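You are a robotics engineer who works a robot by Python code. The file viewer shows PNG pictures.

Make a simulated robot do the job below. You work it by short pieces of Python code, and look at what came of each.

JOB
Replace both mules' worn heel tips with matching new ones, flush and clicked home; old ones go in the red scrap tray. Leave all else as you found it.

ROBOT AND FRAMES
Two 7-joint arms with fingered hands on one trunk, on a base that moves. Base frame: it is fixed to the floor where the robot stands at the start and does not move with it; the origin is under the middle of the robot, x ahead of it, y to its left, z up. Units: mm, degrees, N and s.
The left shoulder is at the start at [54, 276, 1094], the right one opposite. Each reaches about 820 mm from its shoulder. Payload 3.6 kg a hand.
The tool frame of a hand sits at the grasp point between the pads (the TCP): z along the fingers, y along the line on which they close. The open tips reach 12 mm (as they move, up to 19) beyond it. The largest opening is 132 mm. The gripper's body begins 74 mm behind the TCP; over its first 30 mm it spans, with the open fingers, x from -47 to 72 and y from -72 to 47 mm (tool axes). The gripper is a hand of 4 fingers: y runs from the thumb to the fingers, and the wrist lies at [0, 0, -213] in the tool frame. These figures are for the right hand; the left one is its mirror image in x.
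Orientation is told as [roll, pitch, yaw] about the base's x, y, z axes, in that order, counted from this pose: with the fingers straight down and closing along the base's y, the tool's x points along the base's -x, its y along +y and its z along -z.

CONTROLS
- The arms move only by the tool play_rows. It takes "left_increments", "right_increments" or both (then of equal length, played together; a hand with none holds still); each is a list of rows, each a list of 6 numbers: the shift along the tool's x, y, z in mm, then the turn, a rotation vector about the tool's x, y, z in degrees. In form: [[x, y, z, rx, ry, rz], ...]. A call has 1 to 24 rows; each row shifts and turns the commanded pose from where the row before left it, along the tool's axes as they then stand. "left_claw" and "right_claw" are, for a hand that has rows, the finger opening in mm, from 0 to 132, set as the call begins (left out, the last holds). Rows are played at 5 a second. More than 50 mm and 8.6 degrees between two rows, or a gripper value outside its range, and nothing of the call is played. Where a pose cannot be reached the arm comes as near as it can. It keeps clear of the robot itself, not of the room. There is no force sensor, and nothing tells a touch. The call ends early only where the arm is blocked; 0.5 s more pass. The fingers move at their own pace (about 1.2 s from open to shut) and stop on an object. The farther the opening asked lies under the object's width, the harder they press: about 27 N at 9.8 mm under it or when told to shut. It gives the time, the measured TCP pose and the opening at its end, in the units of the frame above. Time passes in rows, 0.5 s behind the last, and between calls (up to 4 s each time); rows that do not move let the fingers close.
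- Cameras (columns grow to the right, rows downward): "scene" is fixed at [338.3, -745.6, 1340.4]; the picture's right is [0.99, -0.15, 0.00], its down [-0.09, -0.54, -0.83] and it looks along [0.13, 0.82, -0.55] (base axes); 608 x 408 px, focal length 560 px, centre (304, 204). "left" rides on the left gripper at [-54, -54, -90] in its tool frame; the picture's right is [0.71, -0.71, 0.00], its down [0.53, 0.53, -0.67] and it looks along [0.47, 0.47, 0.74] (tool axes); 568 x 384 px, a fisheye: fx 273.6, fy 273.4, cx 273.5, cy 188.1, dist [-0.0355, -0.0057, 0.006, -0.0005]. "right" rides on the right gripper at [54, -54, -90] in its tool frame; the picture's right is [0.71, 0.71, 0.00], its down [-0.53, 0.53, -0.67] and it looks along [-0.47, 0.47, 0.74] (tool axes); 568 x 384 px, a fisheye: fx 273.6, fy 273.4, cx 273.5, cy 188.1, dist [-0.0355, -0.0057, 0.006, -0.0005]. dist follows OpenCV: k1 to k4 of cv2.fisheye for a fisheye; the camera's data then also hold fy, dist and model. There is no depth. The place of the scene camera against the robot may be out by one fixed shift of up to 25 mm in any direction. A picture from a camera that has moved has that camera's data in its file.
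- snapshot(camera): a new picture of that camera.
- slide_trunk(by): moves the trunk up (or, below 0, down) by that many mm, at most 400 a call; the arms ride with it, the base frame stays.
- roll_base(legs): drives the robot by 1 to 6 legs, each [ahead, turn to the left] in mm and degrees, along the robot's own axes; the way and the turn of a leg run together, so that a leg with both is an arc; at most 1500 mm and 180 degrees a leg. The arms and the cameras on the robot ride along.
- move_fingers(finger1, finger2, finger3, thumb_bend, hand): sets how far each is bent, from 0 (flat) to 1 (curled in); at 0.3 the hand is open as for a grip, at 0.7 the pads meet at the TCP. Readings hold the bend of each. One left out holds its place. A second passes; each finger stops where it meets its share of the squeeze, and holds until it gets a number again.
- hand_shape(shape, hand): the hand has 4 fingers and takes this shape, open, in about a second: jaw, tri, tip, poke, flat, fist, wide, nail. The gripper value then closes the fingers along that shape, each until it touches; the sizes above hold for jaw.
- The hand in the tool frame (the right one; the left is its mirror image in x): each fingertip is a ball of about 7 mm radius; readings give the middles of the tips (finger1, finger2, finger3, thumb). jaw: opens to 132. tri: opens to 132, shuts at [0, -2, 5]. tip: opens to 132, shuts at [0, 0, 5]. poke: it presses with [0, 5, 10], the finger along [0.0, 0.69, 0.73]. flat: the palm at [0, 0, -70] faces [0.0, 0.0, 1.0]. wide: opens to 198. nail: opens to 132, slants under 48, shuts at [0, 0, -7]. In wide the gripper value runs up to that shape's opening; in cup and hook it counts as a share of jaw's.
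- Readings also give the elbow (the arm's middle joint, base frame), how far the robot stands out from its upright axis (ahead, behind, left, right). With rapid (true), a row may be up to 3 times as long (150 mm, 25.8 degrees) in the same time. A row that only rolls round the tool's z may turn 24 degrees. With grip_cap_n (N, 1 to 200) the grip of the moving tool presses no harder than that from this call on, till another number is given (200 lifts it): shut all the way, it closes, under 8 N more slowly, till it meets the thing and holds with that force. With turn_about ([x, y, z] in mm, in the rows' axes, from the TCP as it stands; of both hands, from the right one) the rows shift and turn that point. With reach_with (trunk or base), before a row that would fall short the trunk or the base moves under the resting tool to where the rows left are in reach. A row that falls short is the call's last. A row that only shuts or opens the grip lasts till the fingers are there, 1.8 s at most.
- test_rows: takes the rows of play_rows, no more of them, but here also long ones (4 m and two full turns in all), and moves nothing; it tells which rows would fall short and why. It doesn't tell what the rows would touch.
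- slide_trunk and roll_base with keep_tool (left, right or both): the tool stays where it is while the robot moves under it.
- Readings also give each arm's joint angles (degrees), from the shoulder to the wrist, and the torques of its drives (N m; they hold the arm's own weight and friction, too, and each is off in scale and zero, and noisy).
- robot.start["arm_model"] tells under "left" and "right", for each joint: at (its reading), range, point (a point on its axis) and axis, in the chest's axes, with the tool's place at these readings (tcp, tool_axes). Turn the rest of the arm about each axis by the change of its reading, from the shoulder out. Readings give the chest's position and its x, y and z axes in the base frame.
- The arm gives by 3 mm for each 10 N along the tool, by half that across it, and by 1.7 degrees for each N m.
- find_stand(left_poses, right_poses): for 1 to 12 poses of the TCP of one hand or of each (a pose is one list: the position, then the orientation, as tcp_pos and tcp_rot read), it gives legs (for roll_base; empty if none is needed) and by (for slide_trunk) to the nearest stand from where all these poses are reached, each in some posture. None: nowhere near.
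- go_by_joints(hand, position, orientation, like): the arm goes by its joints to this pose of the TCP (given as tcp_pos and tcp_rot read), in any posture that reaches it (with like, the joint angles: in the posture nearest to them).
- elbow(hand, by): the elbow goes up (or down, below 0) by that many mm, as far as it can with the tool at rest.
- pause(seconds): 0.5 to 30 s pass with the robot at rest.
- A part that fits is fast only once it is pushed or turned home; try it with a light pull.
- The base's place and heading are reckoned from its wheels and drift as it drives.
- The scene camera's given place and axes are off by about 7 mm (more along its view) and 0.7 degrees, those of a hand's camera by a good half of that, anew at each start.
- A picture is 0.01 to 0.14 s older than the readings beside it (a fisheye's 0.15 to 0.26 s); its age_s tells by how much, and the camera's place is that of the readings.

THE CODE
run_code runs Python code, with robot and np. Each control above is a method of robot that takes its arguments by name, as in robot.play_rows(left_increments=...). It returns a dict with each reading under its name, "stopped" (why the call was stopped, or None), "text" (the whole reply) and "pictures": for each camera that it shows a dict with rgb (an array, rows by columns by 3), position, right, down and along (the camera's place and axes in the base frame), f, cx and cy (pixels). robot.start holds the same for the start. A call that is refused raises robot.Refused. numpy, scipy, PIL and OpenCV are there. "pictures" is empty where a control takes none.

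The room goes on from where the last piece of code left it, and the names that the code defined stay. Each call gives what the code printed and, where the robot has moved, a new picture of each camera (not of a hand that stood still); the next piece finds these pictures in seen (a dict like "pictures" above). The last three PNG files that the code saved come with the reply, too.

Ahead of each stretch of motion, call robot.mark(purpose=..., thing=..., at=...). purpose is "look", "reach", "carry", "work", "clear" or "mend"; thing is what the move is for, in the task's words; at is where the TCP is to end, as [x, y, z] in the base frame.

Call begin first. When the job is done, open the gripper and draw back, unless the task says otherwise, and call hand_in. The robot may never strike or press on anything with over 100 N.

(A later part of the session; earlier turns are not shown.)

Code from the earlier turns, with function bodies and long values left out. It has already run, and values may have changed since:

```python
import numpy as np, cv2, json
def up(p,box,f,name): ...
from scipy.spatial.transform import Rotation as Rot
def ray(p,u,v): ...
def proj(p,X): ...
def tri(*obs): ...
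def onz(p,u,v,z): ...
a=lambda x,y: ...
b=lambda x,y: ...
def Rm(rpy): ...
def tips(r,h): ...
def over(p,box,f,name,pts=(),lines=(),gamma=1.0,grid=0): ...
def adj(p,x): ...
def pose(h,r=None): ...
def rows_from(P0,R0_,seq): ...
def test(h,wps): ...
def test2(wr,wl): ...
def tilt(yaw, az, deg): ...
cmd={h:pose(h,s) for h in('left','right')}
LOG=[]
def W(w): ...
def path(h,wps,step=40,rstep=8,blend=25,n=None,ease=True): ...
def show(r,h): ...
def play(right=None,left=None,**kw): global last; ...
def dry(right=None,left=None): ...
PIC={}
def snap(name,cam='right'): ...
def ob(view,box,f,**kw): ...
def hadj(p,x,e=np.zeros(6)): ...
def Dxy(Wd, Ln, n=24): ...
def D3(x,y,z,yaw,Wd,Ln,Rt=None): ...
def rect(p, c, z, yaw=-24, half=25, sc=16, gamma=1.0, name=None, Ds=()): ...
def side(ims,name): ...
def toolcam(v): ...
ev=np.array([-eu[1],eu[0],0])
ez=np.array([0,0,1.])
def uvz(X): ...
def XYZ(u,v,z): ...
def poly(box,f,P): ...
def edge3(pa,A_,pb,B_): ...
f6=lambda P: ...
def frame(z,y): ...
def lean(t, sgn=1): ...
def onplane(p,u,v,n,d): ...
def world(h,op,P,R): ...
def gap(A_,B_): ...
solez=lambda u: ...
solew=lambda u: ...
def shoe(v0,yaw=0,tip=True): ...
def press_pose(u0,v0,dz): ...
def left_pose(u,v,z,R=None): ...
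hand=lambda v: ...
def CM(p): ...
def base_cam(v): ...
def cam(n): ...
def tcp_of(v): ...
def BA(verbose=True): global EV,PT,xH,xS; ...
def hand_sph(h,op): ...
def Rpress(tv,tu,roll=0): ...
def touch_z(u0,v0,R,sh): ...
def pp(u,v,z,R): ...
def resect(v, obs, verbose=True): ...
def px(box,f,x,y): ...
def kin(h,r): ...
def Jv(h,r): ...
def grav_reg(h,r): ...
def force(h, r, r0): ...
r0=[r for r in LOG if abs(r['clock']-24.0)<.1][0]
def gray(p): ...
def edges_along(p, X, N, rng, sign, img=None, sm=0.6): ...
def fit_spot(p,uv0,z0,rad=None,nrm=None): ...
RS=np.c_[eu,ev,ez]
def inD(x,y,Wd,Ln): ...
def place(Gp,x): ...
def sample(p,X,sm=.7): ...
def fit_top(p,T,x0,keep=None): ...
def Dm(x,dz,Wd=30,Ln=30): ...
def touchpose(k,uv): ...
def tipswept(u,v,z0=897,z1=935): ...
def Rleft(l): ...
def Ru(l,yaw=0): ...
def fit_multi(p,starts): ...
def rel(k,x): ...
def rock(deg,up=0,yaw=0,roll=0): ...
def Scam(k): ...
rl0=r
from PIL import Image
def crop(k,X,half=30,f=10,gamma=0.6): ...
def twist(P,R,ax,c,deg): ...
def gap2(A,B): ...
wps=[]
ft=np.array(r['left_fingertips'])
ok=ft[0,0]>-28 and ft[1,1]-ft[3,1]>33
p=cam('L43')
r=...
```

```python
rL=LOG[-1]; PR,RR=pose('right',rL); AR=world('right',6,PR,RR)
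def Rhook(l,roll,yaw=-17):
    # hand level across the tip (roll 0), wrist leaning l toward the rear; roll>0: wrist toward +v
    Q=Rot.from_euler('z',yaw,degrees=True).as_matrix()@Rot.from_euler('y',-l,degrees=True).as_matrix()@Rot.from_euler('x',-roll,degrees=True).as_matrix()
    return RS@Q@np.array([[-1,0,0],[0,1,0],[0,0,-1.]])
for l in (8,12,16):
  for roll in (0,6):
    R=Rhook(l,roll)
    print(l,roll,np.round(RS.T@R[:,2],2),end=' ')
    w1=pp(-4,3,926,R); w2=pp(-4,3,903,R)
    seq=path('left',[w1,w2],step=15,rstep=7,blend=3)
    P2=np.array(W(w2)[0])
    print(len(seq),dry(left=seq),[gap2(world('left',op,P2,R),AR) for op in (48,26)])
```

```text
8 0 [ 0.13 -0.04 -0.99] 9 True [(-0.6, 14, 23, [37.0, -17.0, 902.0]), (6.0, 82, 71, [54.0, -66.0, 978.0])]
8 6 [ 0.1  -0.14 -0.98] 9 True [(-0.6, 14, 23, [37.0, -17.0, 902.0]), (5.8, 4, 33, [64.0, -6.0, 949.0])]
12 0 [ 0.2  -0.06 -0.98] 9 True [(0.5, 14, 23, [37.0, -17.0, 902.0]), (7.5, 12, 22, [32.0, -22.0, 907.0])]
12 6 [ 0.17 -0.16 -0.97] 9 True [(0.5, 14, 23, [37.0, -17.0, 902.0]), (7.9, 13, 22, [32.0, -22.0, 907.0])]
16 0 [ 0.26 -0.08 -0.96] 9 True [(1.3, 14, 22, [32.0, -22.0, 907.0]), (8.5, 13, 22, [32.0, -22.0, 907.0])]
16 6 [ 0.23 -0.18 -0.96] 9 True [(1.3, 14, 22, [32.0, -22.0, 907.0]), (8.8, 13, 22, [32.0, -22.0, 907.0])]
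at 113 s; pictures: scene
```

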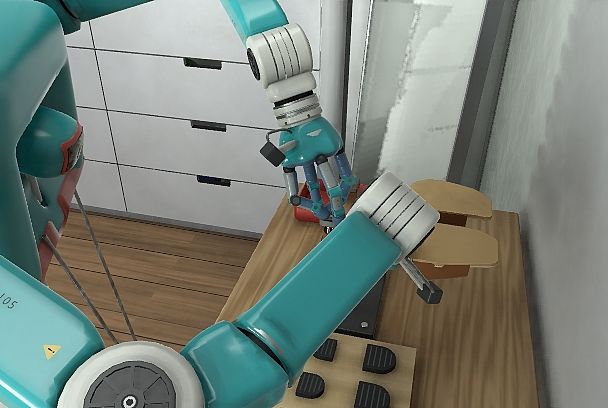

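```python
RH=Rhook(12,0)
w1=pp(-5,3,928,RH)
robot.mark(purpose='mend',thing='worn heel tip of the near mule (new grip to pry it)',at=[float(x) for x in W(w1)[0]])
Pc,Rc=cmd['left']
seq=path('left',[w1],step=15,rstep=7)
print(len(seq),[gap2(world('left',[34,0,118,0],s[0],s[1]),AR)[0] for s in seq])
r=play(left=seq)
r=robot.move_fingers(finger1=0.585,finger2=0.545,finger3=0.545,thumb_bend=0.535,hand='left'); LOG.append(r)
print(r['left_bend'],r['left_fingertips'],uvz(r['left_tcp_pos']))
snap('L44','left'); snap('S44','scene')
print(uvz(cam('L44')['position']))
Image.fromarray(crop('L44',XYZ(-2,2,905),60,9,0.7)).save('/tmp/a.png')
```

```text
7 [8.8, 9.4, 10.3, 11.5, 12.9, 14.5, 15.3]
t 115.3 stopped None
left pos [487.6, -125.7, 934.0] rot [0.4, -12.1, -41.0] open 10.6 cmd [ 489.2 -123.8  932.9]
  tips [[-23.9, -0.2, 5.7], [-0.4, -0.2, -5.0], [65.2, 0.1, 8.5], [0.5, -7.4, -0.7]] bend [0.6, 0.77, 0.34, 0.65]
  q [114.4, 8.3, -91.2, 59.8, -70.7, 70.1, -58.7] tq [12.07, 6.04, 3.97, -2.14, -0.23, -0.27, -0.03] elbow [334.6, 163.2, 1177.8]
[0.58, 0.54, 0.5, 0.54] [[-27.3, 0.1, 6.2], [0.0, 32.1, 4.6], [37.8, -0.5, 7.0], [-0.1, -35.3, 6.7]] [ -6.5   1.1 934. ]
[   6.1  -59.1 1033.1]
at 117 s; pictures: scene, left, a.png
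```

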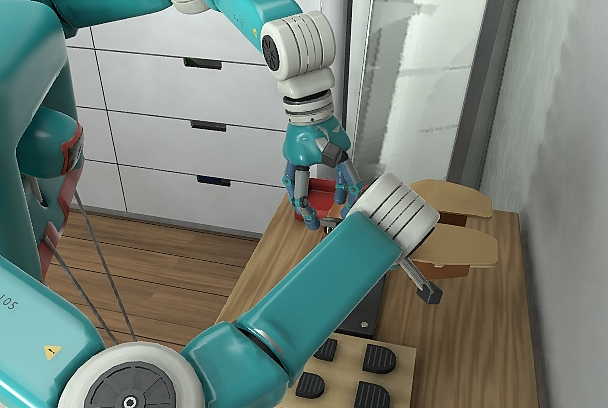

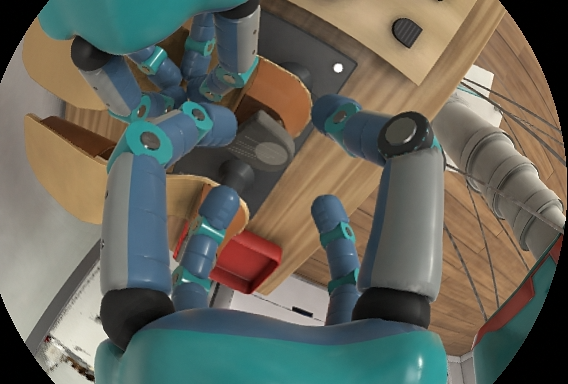

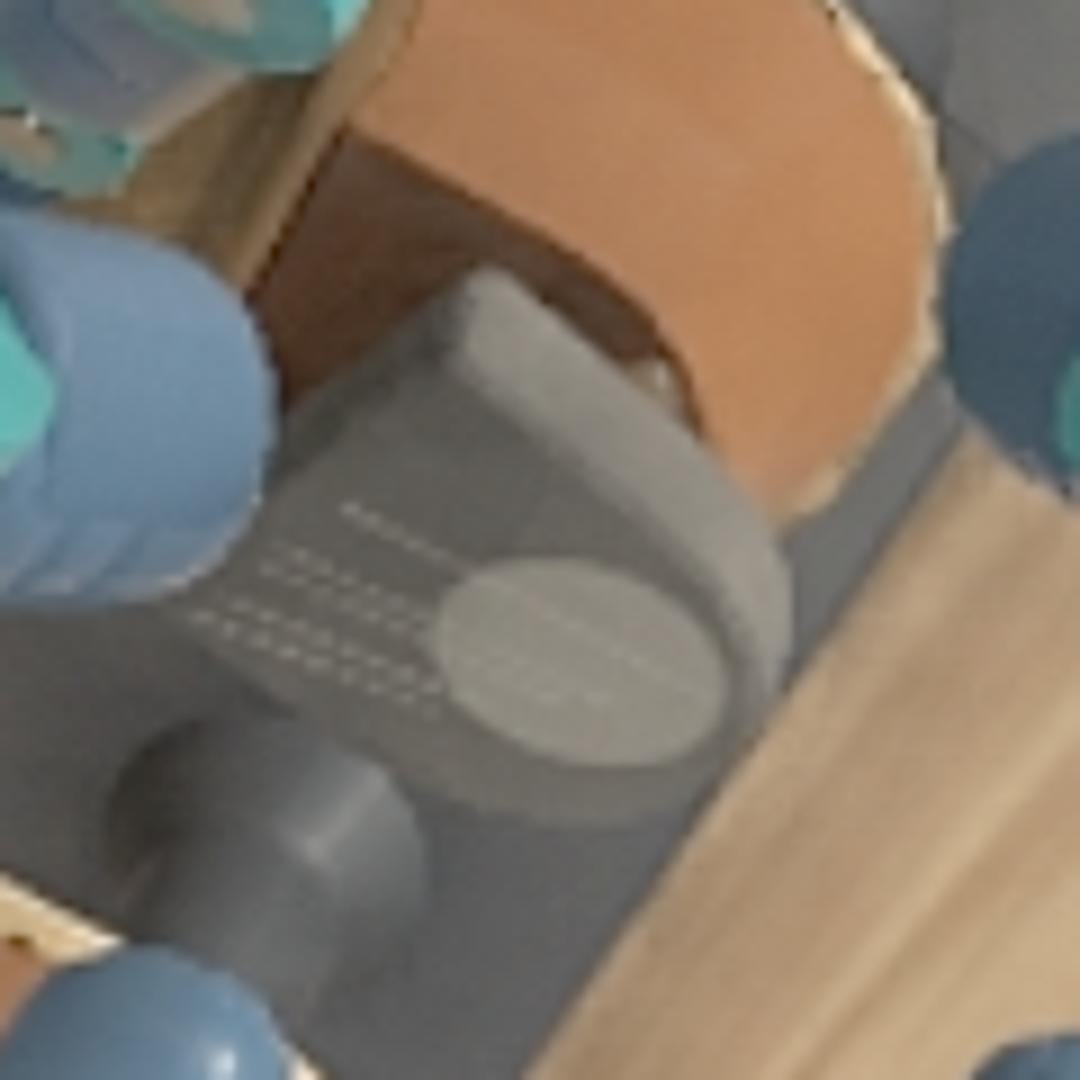

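```python
p=cam('L44')
res=fit_multi(p,[np.array([-2,4,910.4,-24,-7,-17.]),np.array([-1,7,910.4,-24,-7,-17.]),np.array([-3,5,910.4,-24,-5,-10.])])
print(res)
x=res[0].copy()
def show_model(k,x,heel,f=9,half=60,c=None,name='/tmp/a.png',gamma=0.7):
    p=Scam(k) if k[0]=='S' else cam(k)
    c=XYZ(-2,2,905) if c is None else c
    uv=np.ravel(proj(p,np.array([c]))); x0,y0=int(round(uv[0]))-half,int(round(uv[1]))-half
    im=crop(k,c,half,f,gamma).copy()
    import cv2
    def dr(X,col,closed=True):
        q=(np.array(proj(p,np.array(X))).reshape(-1,2)-[x0,y0]+0.5)*f
        cv2.polylines(im,[q.round().astype(np.int32)],closed,col,1,cv2.LINE_AA)
    if x is not None:
        dr(Dm(x,0),(0,255,0)); dr(Dm(x,-7),(255,255,0))
        for s in (-6.5,6.5): dr(place(np.array([[0,s,-7.],[0,s,-17.]]),x),(255,0,0),False)
    if heel is not None: dr(Dm(np.array(heel,float),0),(0,255,255))
    if name: Image.fromarray(im).save(name)
    return im
show_model('L44',x,[0,3,897,0,0,0]);
```

```text
(array([ -1.3587507 ,   6.73804647, 911.72304851, -21.71641009,  -7.19384135, -17.98596196]), np.float64(0.03713064841308804))
at 117 s; pictures: a.png
```

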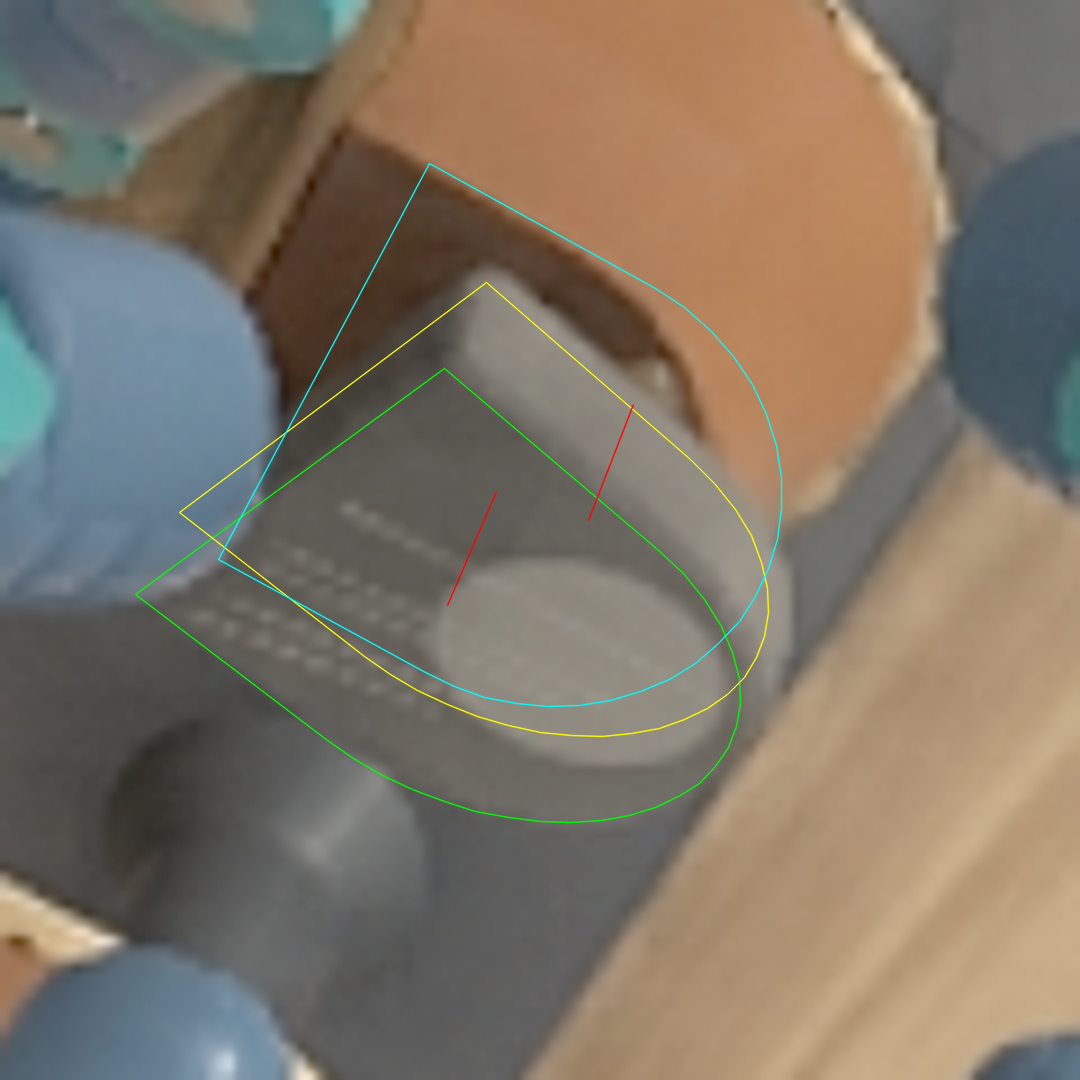

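```python
print(tcp_of('L44'))
Pt,Rt_=tcp_of('L44')
print(uvz(Pt))
bias=Pt-cmd['left'][0]; print('bias',RS.T@bias)
w=W(pp(-2.2,5,907.5,RH))
Pd=np.array(w[0])-bias
robot.mark(purpose='mend',thing='worn heel tip of the near mule (new grip to pry it)',at=[float(x) for x in w[0]])
mid=Pd+np.array([0,0,14.])
seq=path('left',[[*mid,RH],[*Pd,RH]],step=9,rstep=7,blend=3)
print(len(seq),[gap2(world('left',[40,50,58,56],s[0]+bias,s[1]),AR)[0] for s in seq])
r=play(left=seq)
print('L',force('left',r,rl0),'R',force('right',r,r0))
snap('L45','left'); snap('S45','scene')
p=cam('L45')
res=fit_multi(p,[x,np.array([-2,4,910.4,-24,-7,-17.])])
print(res); print(rel('L45',res[0]))
show_model('L45',res[0],[5.5,3.3,897,0,0,0],f=7,half=75);
```

```text
(array([ 487.56028252, -125.10193863,  933.99841028]), array([[-0.73681307,  0.65623725,  0.16272509],
       [ 0.64252399,  0.75455386, -0.13358613],
       [-0.21048791,  0.00607266, -0.97764149]]))
[ -7.    1.5 934. ]
bias [-0.95686353 -1.803371    1.10767228]
4 [12.8, 10.3, 6.2, 4.9]
t 117.9 stopped None
left pos [492.5, -121.5, 911.5] rot [0.4, -12.3, -41.1] open 28.2 cmd [ 494.1 -121.9  911.3]
  tips [[-27.3, 0.1, 6.2], [-0.3, 33.3, 5.1], [32.7, 0.3, 5.6], [-0.1, -35.3, 6.7]] bend [0.58, 0.54, 0.54, 0.54]
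  q [112.3, 7.7, -92.3, 59.4, -72.0, 68.3, -59.1] tq [12.06, 5.12, 3.94, -2.43, -0.11, -0.28, 0.02] elbow [339.5, 164.4, 1165.7]
L [ 0.7 -0.5  0. ] R [ 19.3   1.5 -25. ]
(array([ -1.48545039,   7.1357923 , 910.84390738, -22.32799538,  -6.80415044, -18.11162714]), np.float64(0.026700637569957785))
[array([-0.5, 31.6,  8.5]), array([ -1.4, -31.7, -18. ])]
at 118 s; pictures: scene, left, a.png
```

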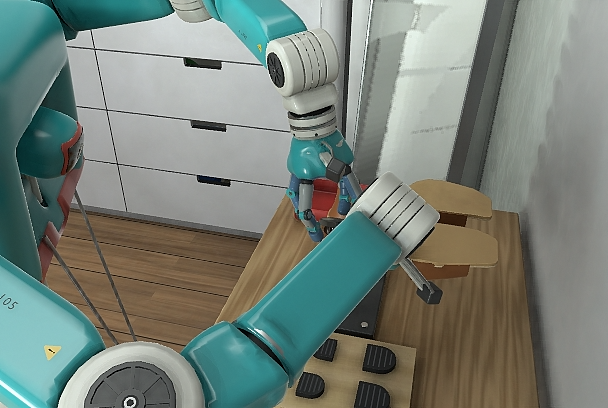

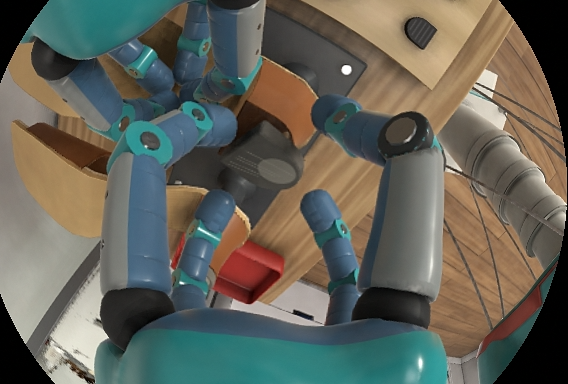

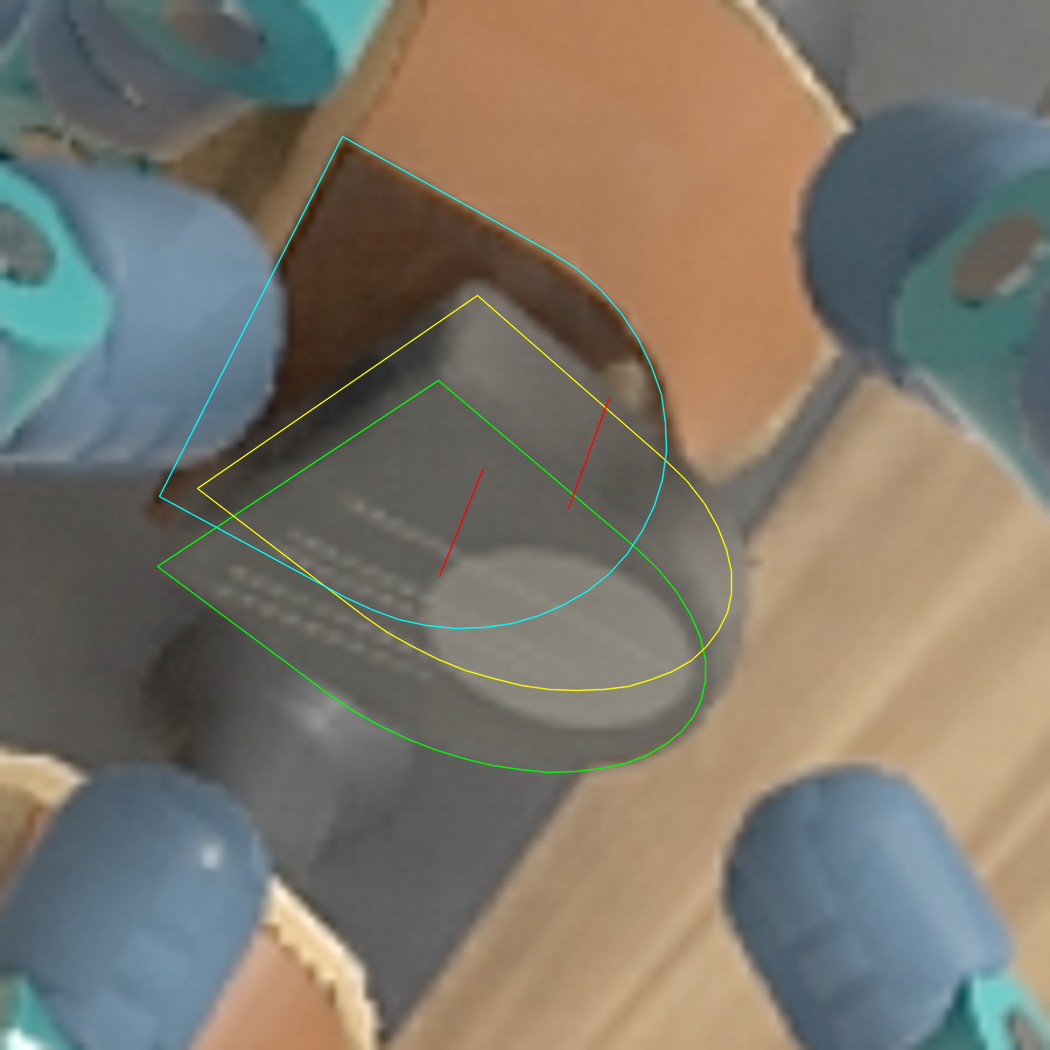

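```python
robot.mark(purpose='mend',thing='worn heel tip of the near mule (grip to pry it)',at=[float(x) for x in r['left_tcp_pos']])
r=robot.move_fingers(finger1=0.7,finger2=0.66,finger3=0.7,thumb_bend=0.67,hand='left'); LOG.append(r)
print(r['left_bend'],r['left_fingertips'],uvz(r['left_tcp_pos']),r['left_tcp_rot'])
print('L',force('left',r,rl0),'R',force('right',r,r0))
snap('L46','left'); snap('S46','scene')
p=cam('L46')
res=fit_multi(p,[res[0]])
print(res); print(rel('L46',res[0]))
a=show_model('L46',res[0],[5.5,3.3,897,0,0,0],f=7,half=75);
```

```text
[0.59, 0.58, 0.63, 0.68] [[-19.9, -0.3, 10.6], [0.2, 23.5, 8.1], [15.6, -0.2, 8.9], [0.2, -12.0, 5.9]] [ -5.7   1.4 910. ] [0.4, -12.1, -41.4]
L [4.1 8.3 4.2] R [ 19.9  -1.4 -24. ]
(array([ -1.95450609,  16.78623866, 899.99027354, -16.17865721,  -5.09170913, -37.8695113 ]), np.float64(0.07161101890275072))
[array([-3.1, 18.3, 10.8]), array([ 19.7, -42.9, -10.2])]
at 119 s; pictures: scene, left, a.png
```

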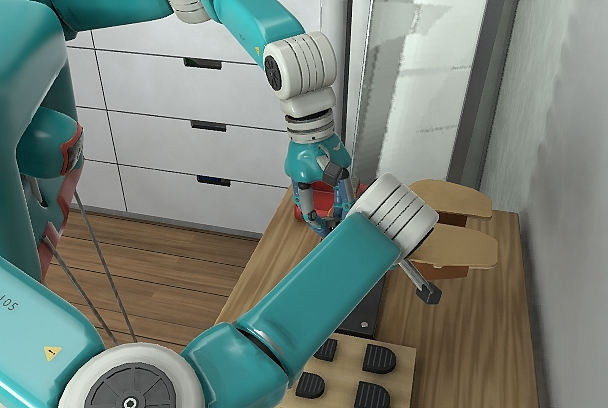

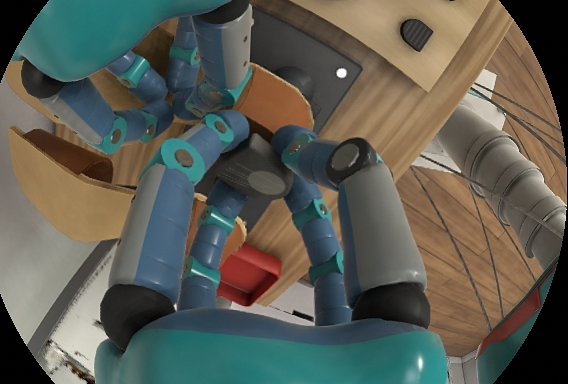

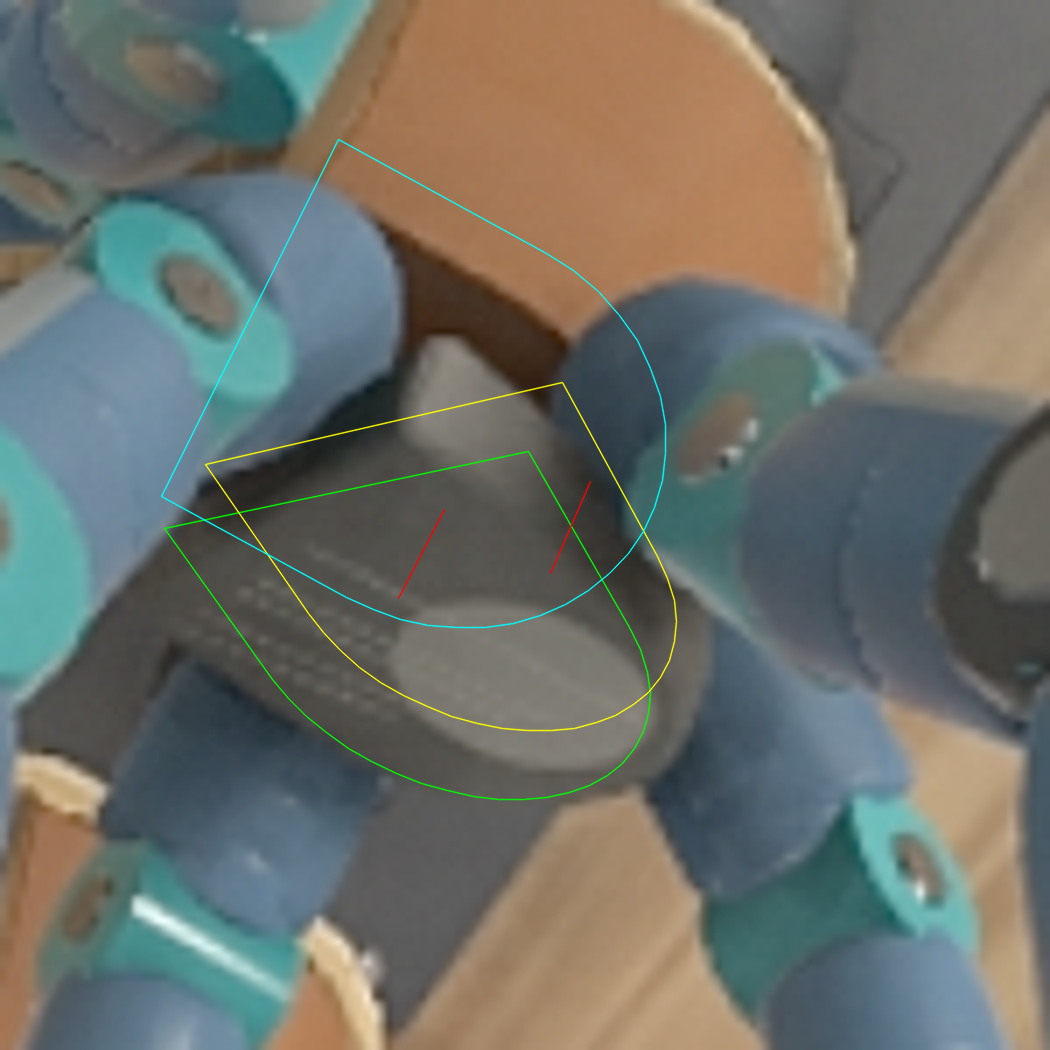

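```python
Pc0,Rc0=cmd['left']
Pm=np.array(r['left_tcp_pos'])
xa=RS@np.array([np.cos(np.radians(-18)),np.sin(np.radians(-18)),0.])
edge=XYZ(1.5,21,900)
def pry(deg,lift,side=0):
    P2,R2=twist(Pc0,Rc0,-xa,edge+(Pc0-Pm),deg)
    return [*(P2+ez*lift+ev*side),R2]
w=[pry(5,3),pry(10,5),pry(15,6)]
print([uvz(np.array(q[:3])) for q in w])
seq=path('left',w,step=5,rstep=5,blend=0)
print(len(seq),[gap2(world('left',[26,33,18,12],s[0]+(Pm-Pc0),s[1]),AR)[0] for s in seq],dry(left=seq))
robot.mark(purpose='mend',thing='worn heel tip of the near mule (pry its wedged pin out)',at=[float(x) for x in w[-1][:3]])
r=play(left=seq)
print('L',force('left',r,rl0),'R',force('right',r,r0),uvz(r['left_tcp_pos']),uvz(r['right_tcp_pos']))
snap('L47','left'); snap('S47','scene')
Image.fromarray(np.hstack([crop('L47',XYZ(0,8,910),70,5,0.7),crop('S47',XYZ(0,6,908),35,10)])).save('/tmp/a.png')
```

```text
[array([ -1.9,   8. , 916.1]), array([ -1.6,   9.1, 919.7]), array([ -1.2,  10.2, 922.3])]
4 [8.2, 10.0, 11.5, 12.2] True
t 120.7 stopped None
left pos [488.8, -122.7, 918.0] rot [-14.6, -11.2, -38.4] open 11.2 cmd [ 496.4 -119.4  922.3]
  tips [[-21.7, 0.0, 11.8], [-0.8, 24.7, 8.6], [19.0, 0.4, 9.3], [-0.5, -14.4, 7.3]] bend [0.58, 0.57, 0.61, 0.68]
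  q [106.1, 12.0, -85.5, 58.5, -65.2, 67.3, -66.0] tq [15.24, 10.64, 5.1, -6.32, -1.7, -0.77, 0.0] elbow [351.0, 191.3, 1143.5]
L [7.2 6.8 6.7] R [ 19.6  -1.1 -23.7] [ -6.8   4.2 918. ] [ 58.2   2.9 884.6]
at 121 s; pictures: scene, left, a.png
```

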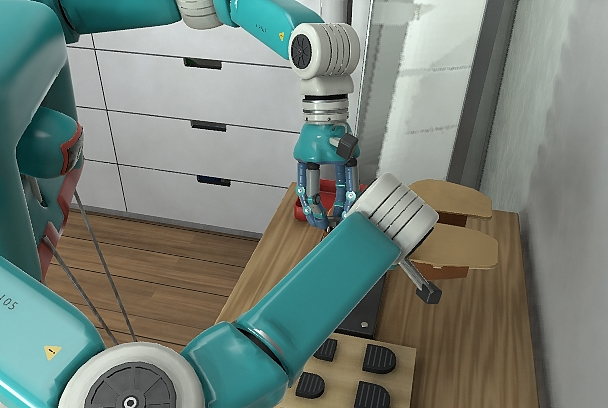

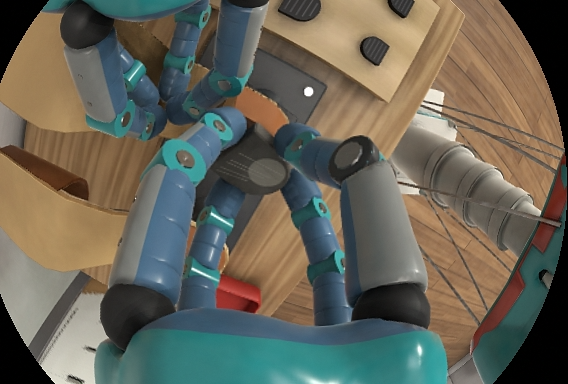

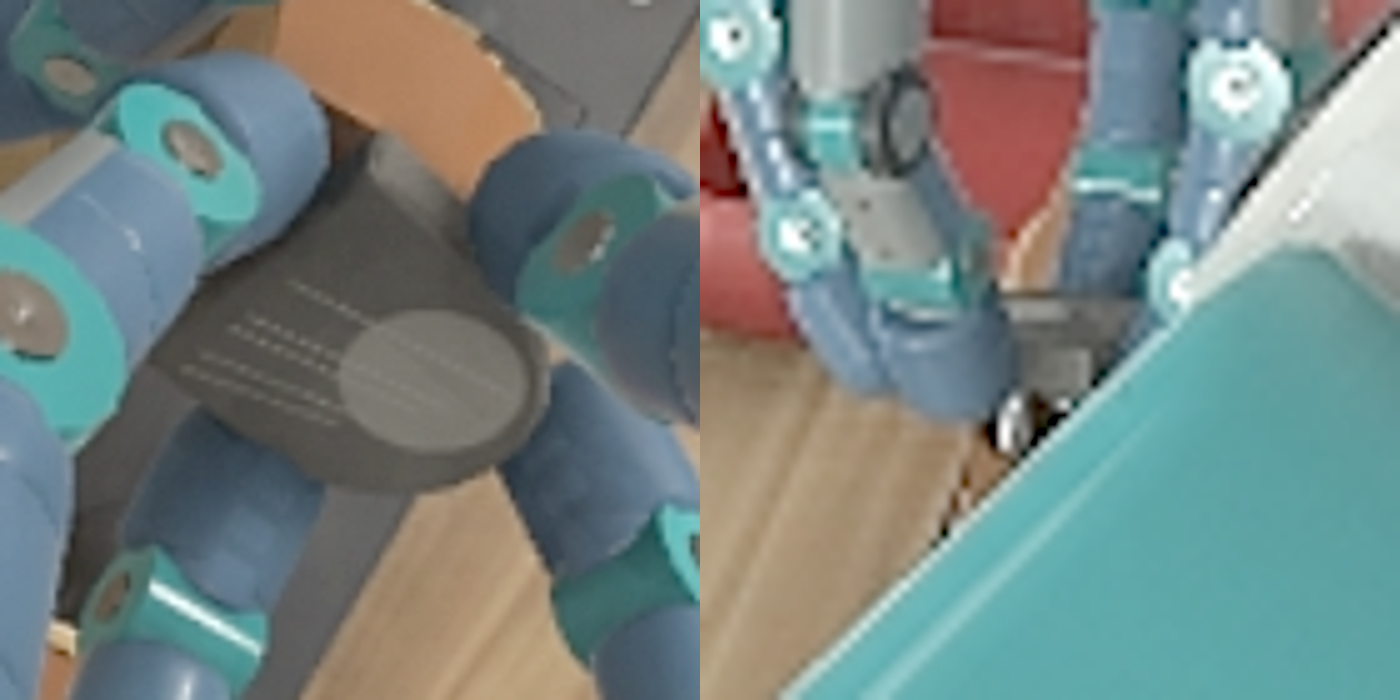

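```python
def fitk(k,c,spread=True):
    p=cam(k); st=[]
    for dv in (-2,2):
        for dz in (-2,2):
            for ro in (-22,-30):
                st.append(np.array([c[0],c[1]+dv,c[2]+dz,ro,-7,-18.]))
    return fit_multi(p,st)
def rel4(k,x):
    Pt,Rt_=tcp_of(k); r_=PIC[k]['r']
    h='left' if k[0]=='L' else 'right'
    T=np.array(r_[h+'_fingertips'] if h+'_fingertips' in r_ else LOG[-1][h+'_fingertips'])
    Xw=Pt+T@Rt_.T
    Rq=RS@Rot.from_rotvec(np.radians(x[3:])).as_matrix()
    return np.round((Xw-XYZ(x[0],x[1],x[2]+1.2))@Rq,1)
for k,c in (('L46',(-1.5,9,911)),('L47',(-1.5,10,912))):
    res=fitk(k,c); print(k,np.round(res[0],1),res[1]); print(rel4(k,res[0]))
x=res[0]
a=show_model('L47',x,[5.5,6,897,0,0,0],f=7,half=75);
```

```text
L46 [ -1.1  11.1 910.6 -21.1  -6.9 -19.4] 0.03570831035178476
[[ 26.5  -4.5  -8.6]
 [ -0.9  26.3   2.9]
 [-33.5  -4.5 -10.3]
 [ -0.2 -37.5 -22.4]]
L47 [ -2.3   9.  911.6 -21.3  -6.4 -19.8] 0.03178744044684145
[[ 20.8  -4.7  -7.3]
 [ -1.7  18.3  -2.6]
 [-19.9  -6.8  -6.7]
 [  0.3 -20.6  -5.3]]
at 121 s; pictures: a.png
```

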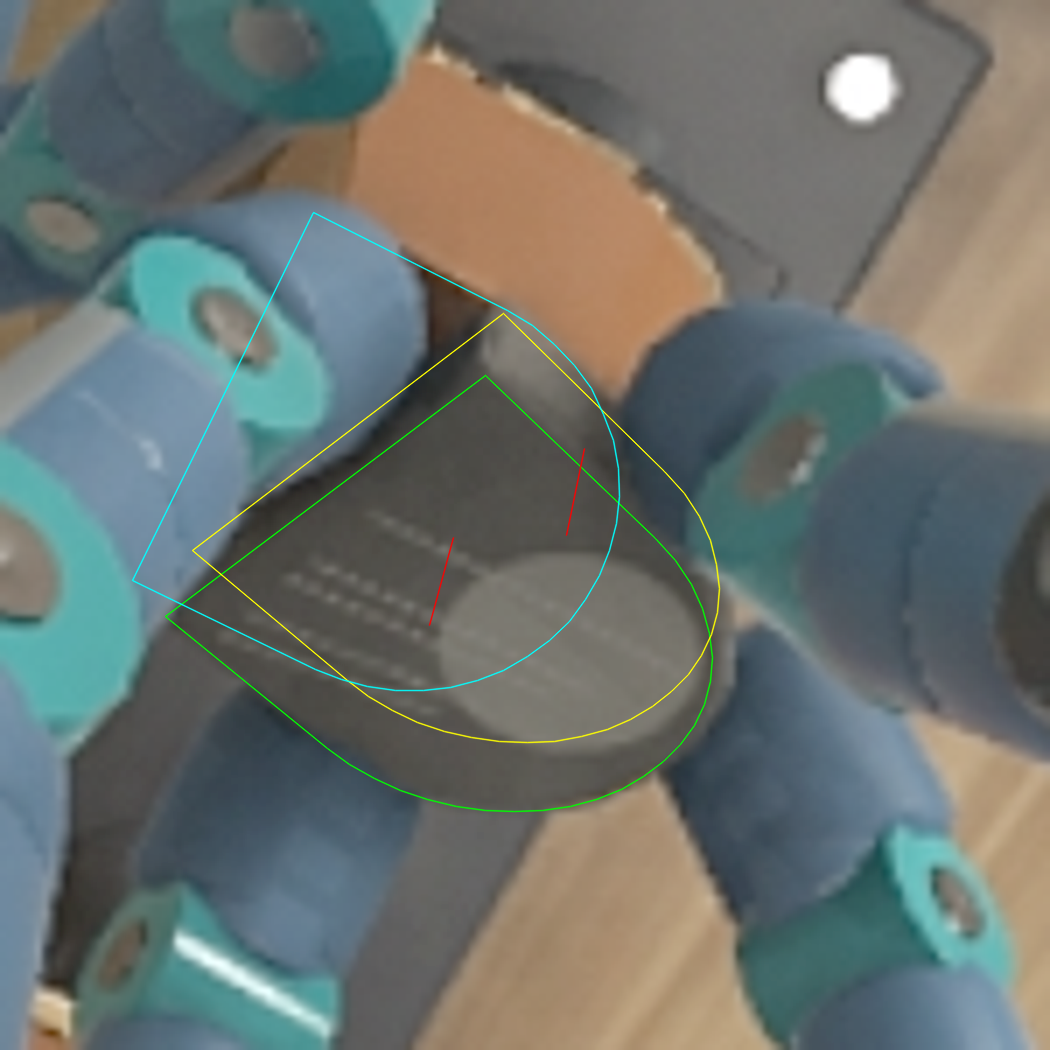

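```python
for i,r_ in enumerate(LOG):
    if 'left_tcp_pos' not in r_: continue
    if r_['clock']<62:
        print(i,r_['clock'],r_['stopped'],'L',r_['left_shape'],r_['left_opening'],uvz(r_['left_tcp_pos']),force('left',r_,rl0),'| R',r_['right_shape'],r_['right_opening'],uvz(r_['right_tcp_pos']),force('right',r_,r0))
print([(k,PIC[k]['r'].get('clock')) for k in PIC if 'r' in PIC[k] and PIC[k]['r'] is not None])
```

```text
0 2.1 None L jaw 131.7 [-144.   133.3  992.6] [0.6 0.  1.5] | R jaw 69.9 [ -19.3 -113.6  991.4] [-0.1 -0.2  0.2]
1 4.2 None L jaw 131.7 [-144.   133.4  992.5] [ 0.1 -0.3  2. ] | R jaw 69.9 [ -2.4  -8.7 942.9] [ 0.2 -0.4  0.3]
2 5.5 None L jaw 131.7 [-144.   133.4  992.5] [ 0.6 -0.1  1.6] | R jaw 47.1 [ -3.3   1.7 905.6] [ 0.2  0.1 -0.8]
3 6.1 None L jaw 131.7 [-143.9  133.3  992.5] [ 0.4 -0.1  2.1] | R jaw 48.2 [ -1.7   1.2 901.5] [ 0.2 -0.  -0.3]
4 7.3 None L jaw 131.7 [-143.8  133.4  992.5] [ 0.8 -0.1  1.6] | R jaw 32.4 [ -1.7   1.2 901.1] [-0.2  0.4  0.2]
5 9.0 None L jaw 131.7 [-143.8  133.4  992.4] [ 0.3 -0.4  1.2] | R jaw 32.5 [ -1.8   0.7 919.7] [0.8 0.3 0.9]
6 10.5 None L jaw 131.7 [-143.8  133.4  992.4] [ 0.  -0.1  1.6] | R jaw 33.0 [ -1.3   0.9 902.3] [ 0.6  0.6 -0.4]
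7 12.6 None L jaw 131.7 [-143.9  133.3  992.5] [ 0.4 -0.4  1.3] | R jaw 46.5 [  4.9  -0.5 933.7] [-0.1 -0.4  0.1]
8 15.8 None L jaw 55.3 [-25.2  -0.5 941.2] [-0.6  0.3  1.7] | R jaw 6.0 [ 87.3  -1.2 907.4] [ 3.5 -0.7 -5.5]
9 17.3 None L jaw 55.3 [ -3.5  -1.3 907.1] [0.3 0.2 1.7] | R jaw 6.9 [ 87.6  -1.8 907.5] [ 5.1 -0.1 -6.2]
10 18.4 None L jaw 55.3 [ -3.6   0.3 904.5] [-0.4 -0.3  1.8] | R jaw 6.1 [ 87.5  -2.1 907.9] [ 5.6  0.7 -7. ]
11 21.3 None L fingers 22.1 [ -1.7   0.2 921.6] [-1.3  1.9  9.2] | R jaw 6.6 [ 89.1  -1.8 911.1] [  4.4  -0.5 -10.3]
12 22.9 None L fingers 21.8 [ -2.5  -6.4 904.6] [-2.7 -0.4 -0.9] | R jaw 6.7 [ 87.9  -3.4 906.5] [ 6.1  0.  -4.9]
13 24.0 None L fingers 21.7 [ -4.3  -7.3 904.8] [-0.3 -0.1  0.5] | R jaw 6.7 [ 88.   -2.3 923.3] [0. 0. 0.]
14 26.7 None L jaw 60.0 [-42.5  -0.4 921.4] [-0.2 -0.7  1.3] | R jaw 5.8 [ 53.7  -2.5 879.9] [ 4.   0.6 -7.4]
15 29.9 None L tip 43.0 [ -6.2   1.  903.4] [ 0.8 -0.4  1.2] | R jaw 6.5 [ 50.8  -2.  879.7] [  7.1  -0.4 -10.1]
16 31.1 None L tip 43.0 [ -3.9   1.7 904.6] [-0.2 -0.1  1.9] | R jaw 6.4 [ 50.6  -2.  880.1] [  7.7  -0.4 -10.3]
17 32.2 None L tip 28.2 [ -1.2   1.1 902.7] [-3.4 -0.4  2.7] | R jaw 5.2 [ 50.9  -2.1 879.9] [  7.8   0.2 -10.6]
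18 34.1 None L tip 15.1 [ -2.2   1.7 926.1] [ 0.  -0.8  1.9] | R jaw 6.4 [ 52.1  -1.1 880.6] [  8.1   0.1 -11.2]
19 36.7 None L tip 45.6 [  1.6   0.2 903.6] [ 0.9 -0.5  1.3] | R jaw 5.9 [ 52.   -1.7 877.7] [ 13.7   4.7 -19.2]
20 37.3 None L tip 45.6 [  0.7   1.8 902.4] [-0.7 -0.3  2. ] | R jaw 6.0 [ 51.7  -1.5 877.9] [ 14.3   4.5 -19.6]
21 38.8 None L tip 27.0 [  0.6   1.3 903. ] [-2.1  1.2  2.1] | R jaw 6.1 [ 51.9  -1.4 880.2] [ 15.4   4.2 -20.2]
22 40.1 None L tip 27.0 [  1.2   3.6 907. ] [-2.6  0.2 15.2] | R jaw 6.2 [ 53.2  -1.5 879.3] [ 17.1   3.3 -21.2]
23 41.2 None L fingers 79.5 [  1.3   3.9 907.1] [-2.5  0.1 15.1] | R jaw 5.0 [ 53.4  -1.7 879.4] [ 17.1   3.5 -21.6]
24 42.7 None L fingers 79.5 [ -0.    3.3 906.8] [ 2.  -0.8 18.6] | R jaw 5.4 [ 52.2  -1.4 877. ] [ 17.7   2.2 -29.4]
25 44.8 None L fingers 77.3 [ -1.1   2.3 922.8] [-1.3 -0.5  1.7] | R jaw 5.0 [ 50.9  -0.4 876.4] [ 18.7   2.7 -31.4]
26 47.2 None L tip 44.7 [  1.6   4.6 902.5] [-0.1 -0.5  1.4] | R jaw 4.9 [ 50.8  -0.4 876.5] [ 18.5   2.1 -30.8]
27 47.9 None L tip 44.7 [ -1.4   4.8 900. ] [ 1.3 -0.4  0.8] | R jaw 4.9 [ 50.9  -0.4 876.5] [ 18.9   2.4 -31.3]
28 49.4 None L tip 28.9 [ -0.9   5.9 899.5] [-2.7  0.9  1.1] | R jaw 4.9 [ 50.8  -0.4 876.5] [ 19.4   2.7 -31.7]
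29 50.3 None L fingers 79.8 [ -1.    6.  899.5] [-3.4  1.   1. ] | R jaw 5.3 [ 50.8  -0.4 876.5] [ 19.6   2.4 -31.7]
30 51.8 None L fingers 79.7 [ -1.6   5.4 903.6] [ 1.   1.4 17.5] | R jaw 4.9 [ 50.9  -0.3 876.6] [ 21.    3.1 -32.4]
31 53.3 None L fingers 77.5 [ -0.6   5.1 922.8] [-0.5 -0.5  1.2] | R jaw 4.3 [ 50.6  -0.3 876.8] [ 19.8   2.5 -32.2]
32 56.2 None L tip 45.1 [-19.8   3.2 922.6] [-0.6 -0.1  1.6] | R jaw 5.6 [ 72.5  -2.4 910.1] [ 0.  -1.3  0.6]
33 58.6 None L tip 45.1 [ -2.9   1.6 902.9] [-0.2 -0.1  1.6] | R jaw 6.4 [ 68.7  -3.9 892.9] [ 1.9  0.  -4. ]
34 59.5 None L tip 45.1 [ -4.3   0.4 907.4] [ 1.1 -0.3  1.5] | R jaw 5.1 [ 65.5  -1.1 889.7] [ 4.3 -0.2 -9. ]
35 61.2 None L tip 28.6 [ -2.3   1.6 905.6] [-3.9 -3.3  5.6] | R jaw 5.9 [ 64.7  -1.7 889.7] [  7.3   0.6 -11. ]
[('v1', 2.1), ('v0', 0.0), ('v2', 4.2), ('v3', 5.5), ('v4', 7.3), ('v5', 9.0), ('S5', 9.0), ('v6', 10.5), ('S6', 10.5), ('L1', 15.8), ('v7', 15.8), ('L2', 17.3), ('L3', 19.4), ('L4', 21.3), ('v8', 21.3), ('S8', 21.3), ('L5', 22.9), ('S9', 22.9), ('L6', 27.6), ('v9', 27.6), ('S10', 27.6), ('L7', 29.9), ('v10', 29.9), ('L8', 32.2), ('v11', 32.2), ('L9', 34.1), ('v12', 34.1), ('S12', 34.1), ('L10', 36.7), ('v13', 36.7), ('L11', 38.8), ('v14', 38.8), ('L12', 40.1), ('v15', 40.1), ('L13', 41.2), ('v16', 41.2), ('L14', 42.7), ('v17', 42.7), ('L15', 44.8), ('v18', 44.8), ('L16', 47.2), ('v19', 47.2), ('L17', 49.4), ('v20', 49.4), ('L18', 51.8), ('v21', 51.8), ('L19', 53.3), ('v22', 53.3), ('L20', 56.2), ('v23', 56.2), ('S20', 56.2), ('L21', 58.6), ('v24', 58.6), ('L22', 61.2), ('L23', 62.9), ('v25', 62.9), ('L24', 66.6), ('v26', 66.6), ('L25', 66.6), ('L26', 76.6), ('v27', 76.6), ('L27', 78.1), ('v28', 78.1), ('L28', 79.8), ('v29', 79.8), ('L0', 0.0), ('L29', 83.2), ('v30', 83.2), ('S30', 83.2), ('L30',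 92.3), ('v31', 92.3), ('L31', 93.8), ('L32', 95.5), ('L33', 96.6), ('S33', 96.6), ('L34', 97.8), ('S34', 97.8), ('L35', 99.5), ('S35', 99.5), ('S36', 99.5), ('L36', 99.5), ('v36', 99.5), ('L37', 101.2), ('v37', 101.2), ('S37', 101.2), ('L38', 102.9), ('L39', 104.8), ('L40', 107.5), ('L41', 108.7), ('S41', 108.7), ('L42', 112.9), ('S42', 112.9), ('L43', 112.9), ('v43', 112.9), ('L44', 115.3), ('S44', 115.3), ('L45', 117.9), ('S45', 117.9), ('L46', 117.9), ('S46', 117.9), ('L47', 120.7), ('S47', 120.7)]
at 121 s; pictures: none, as the robot has not moved
```

```python
from PIL import ImageDraw
def sheet(ks,X,half,f,n,name,gamma=0.7):
    ims=[]
    for k in ks:
        a=Image.fromarray(crop(k,X,half,f,gamma)); ImageDraw.Draw(a).text((5,5),k,fill=(255,0,0)); ims.append(np.array(a))
    while len(ims)%n: ims.append(np.zeros_like(ims[0]))
    Image.fromarray(np.vstack([np.hstack(ims[i:i+n]) for i in range(0,len(ims),n)])).save(name)
sheet(['L10','L12','L14','L15','L16','L18','L19','L20','L21','L22','L23','L24'],XYZ(0,2,900),64,3,4,'/tmp/a.png')
sheet(['v13','v15','v17','v18','v19','v21','v22','v23','v24','v25','v26','v27'],XYZ(0,2,900),48,4,4,'/tmp/b.png')
```

```text
at 121 s; pictures: a.png, b.png
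```

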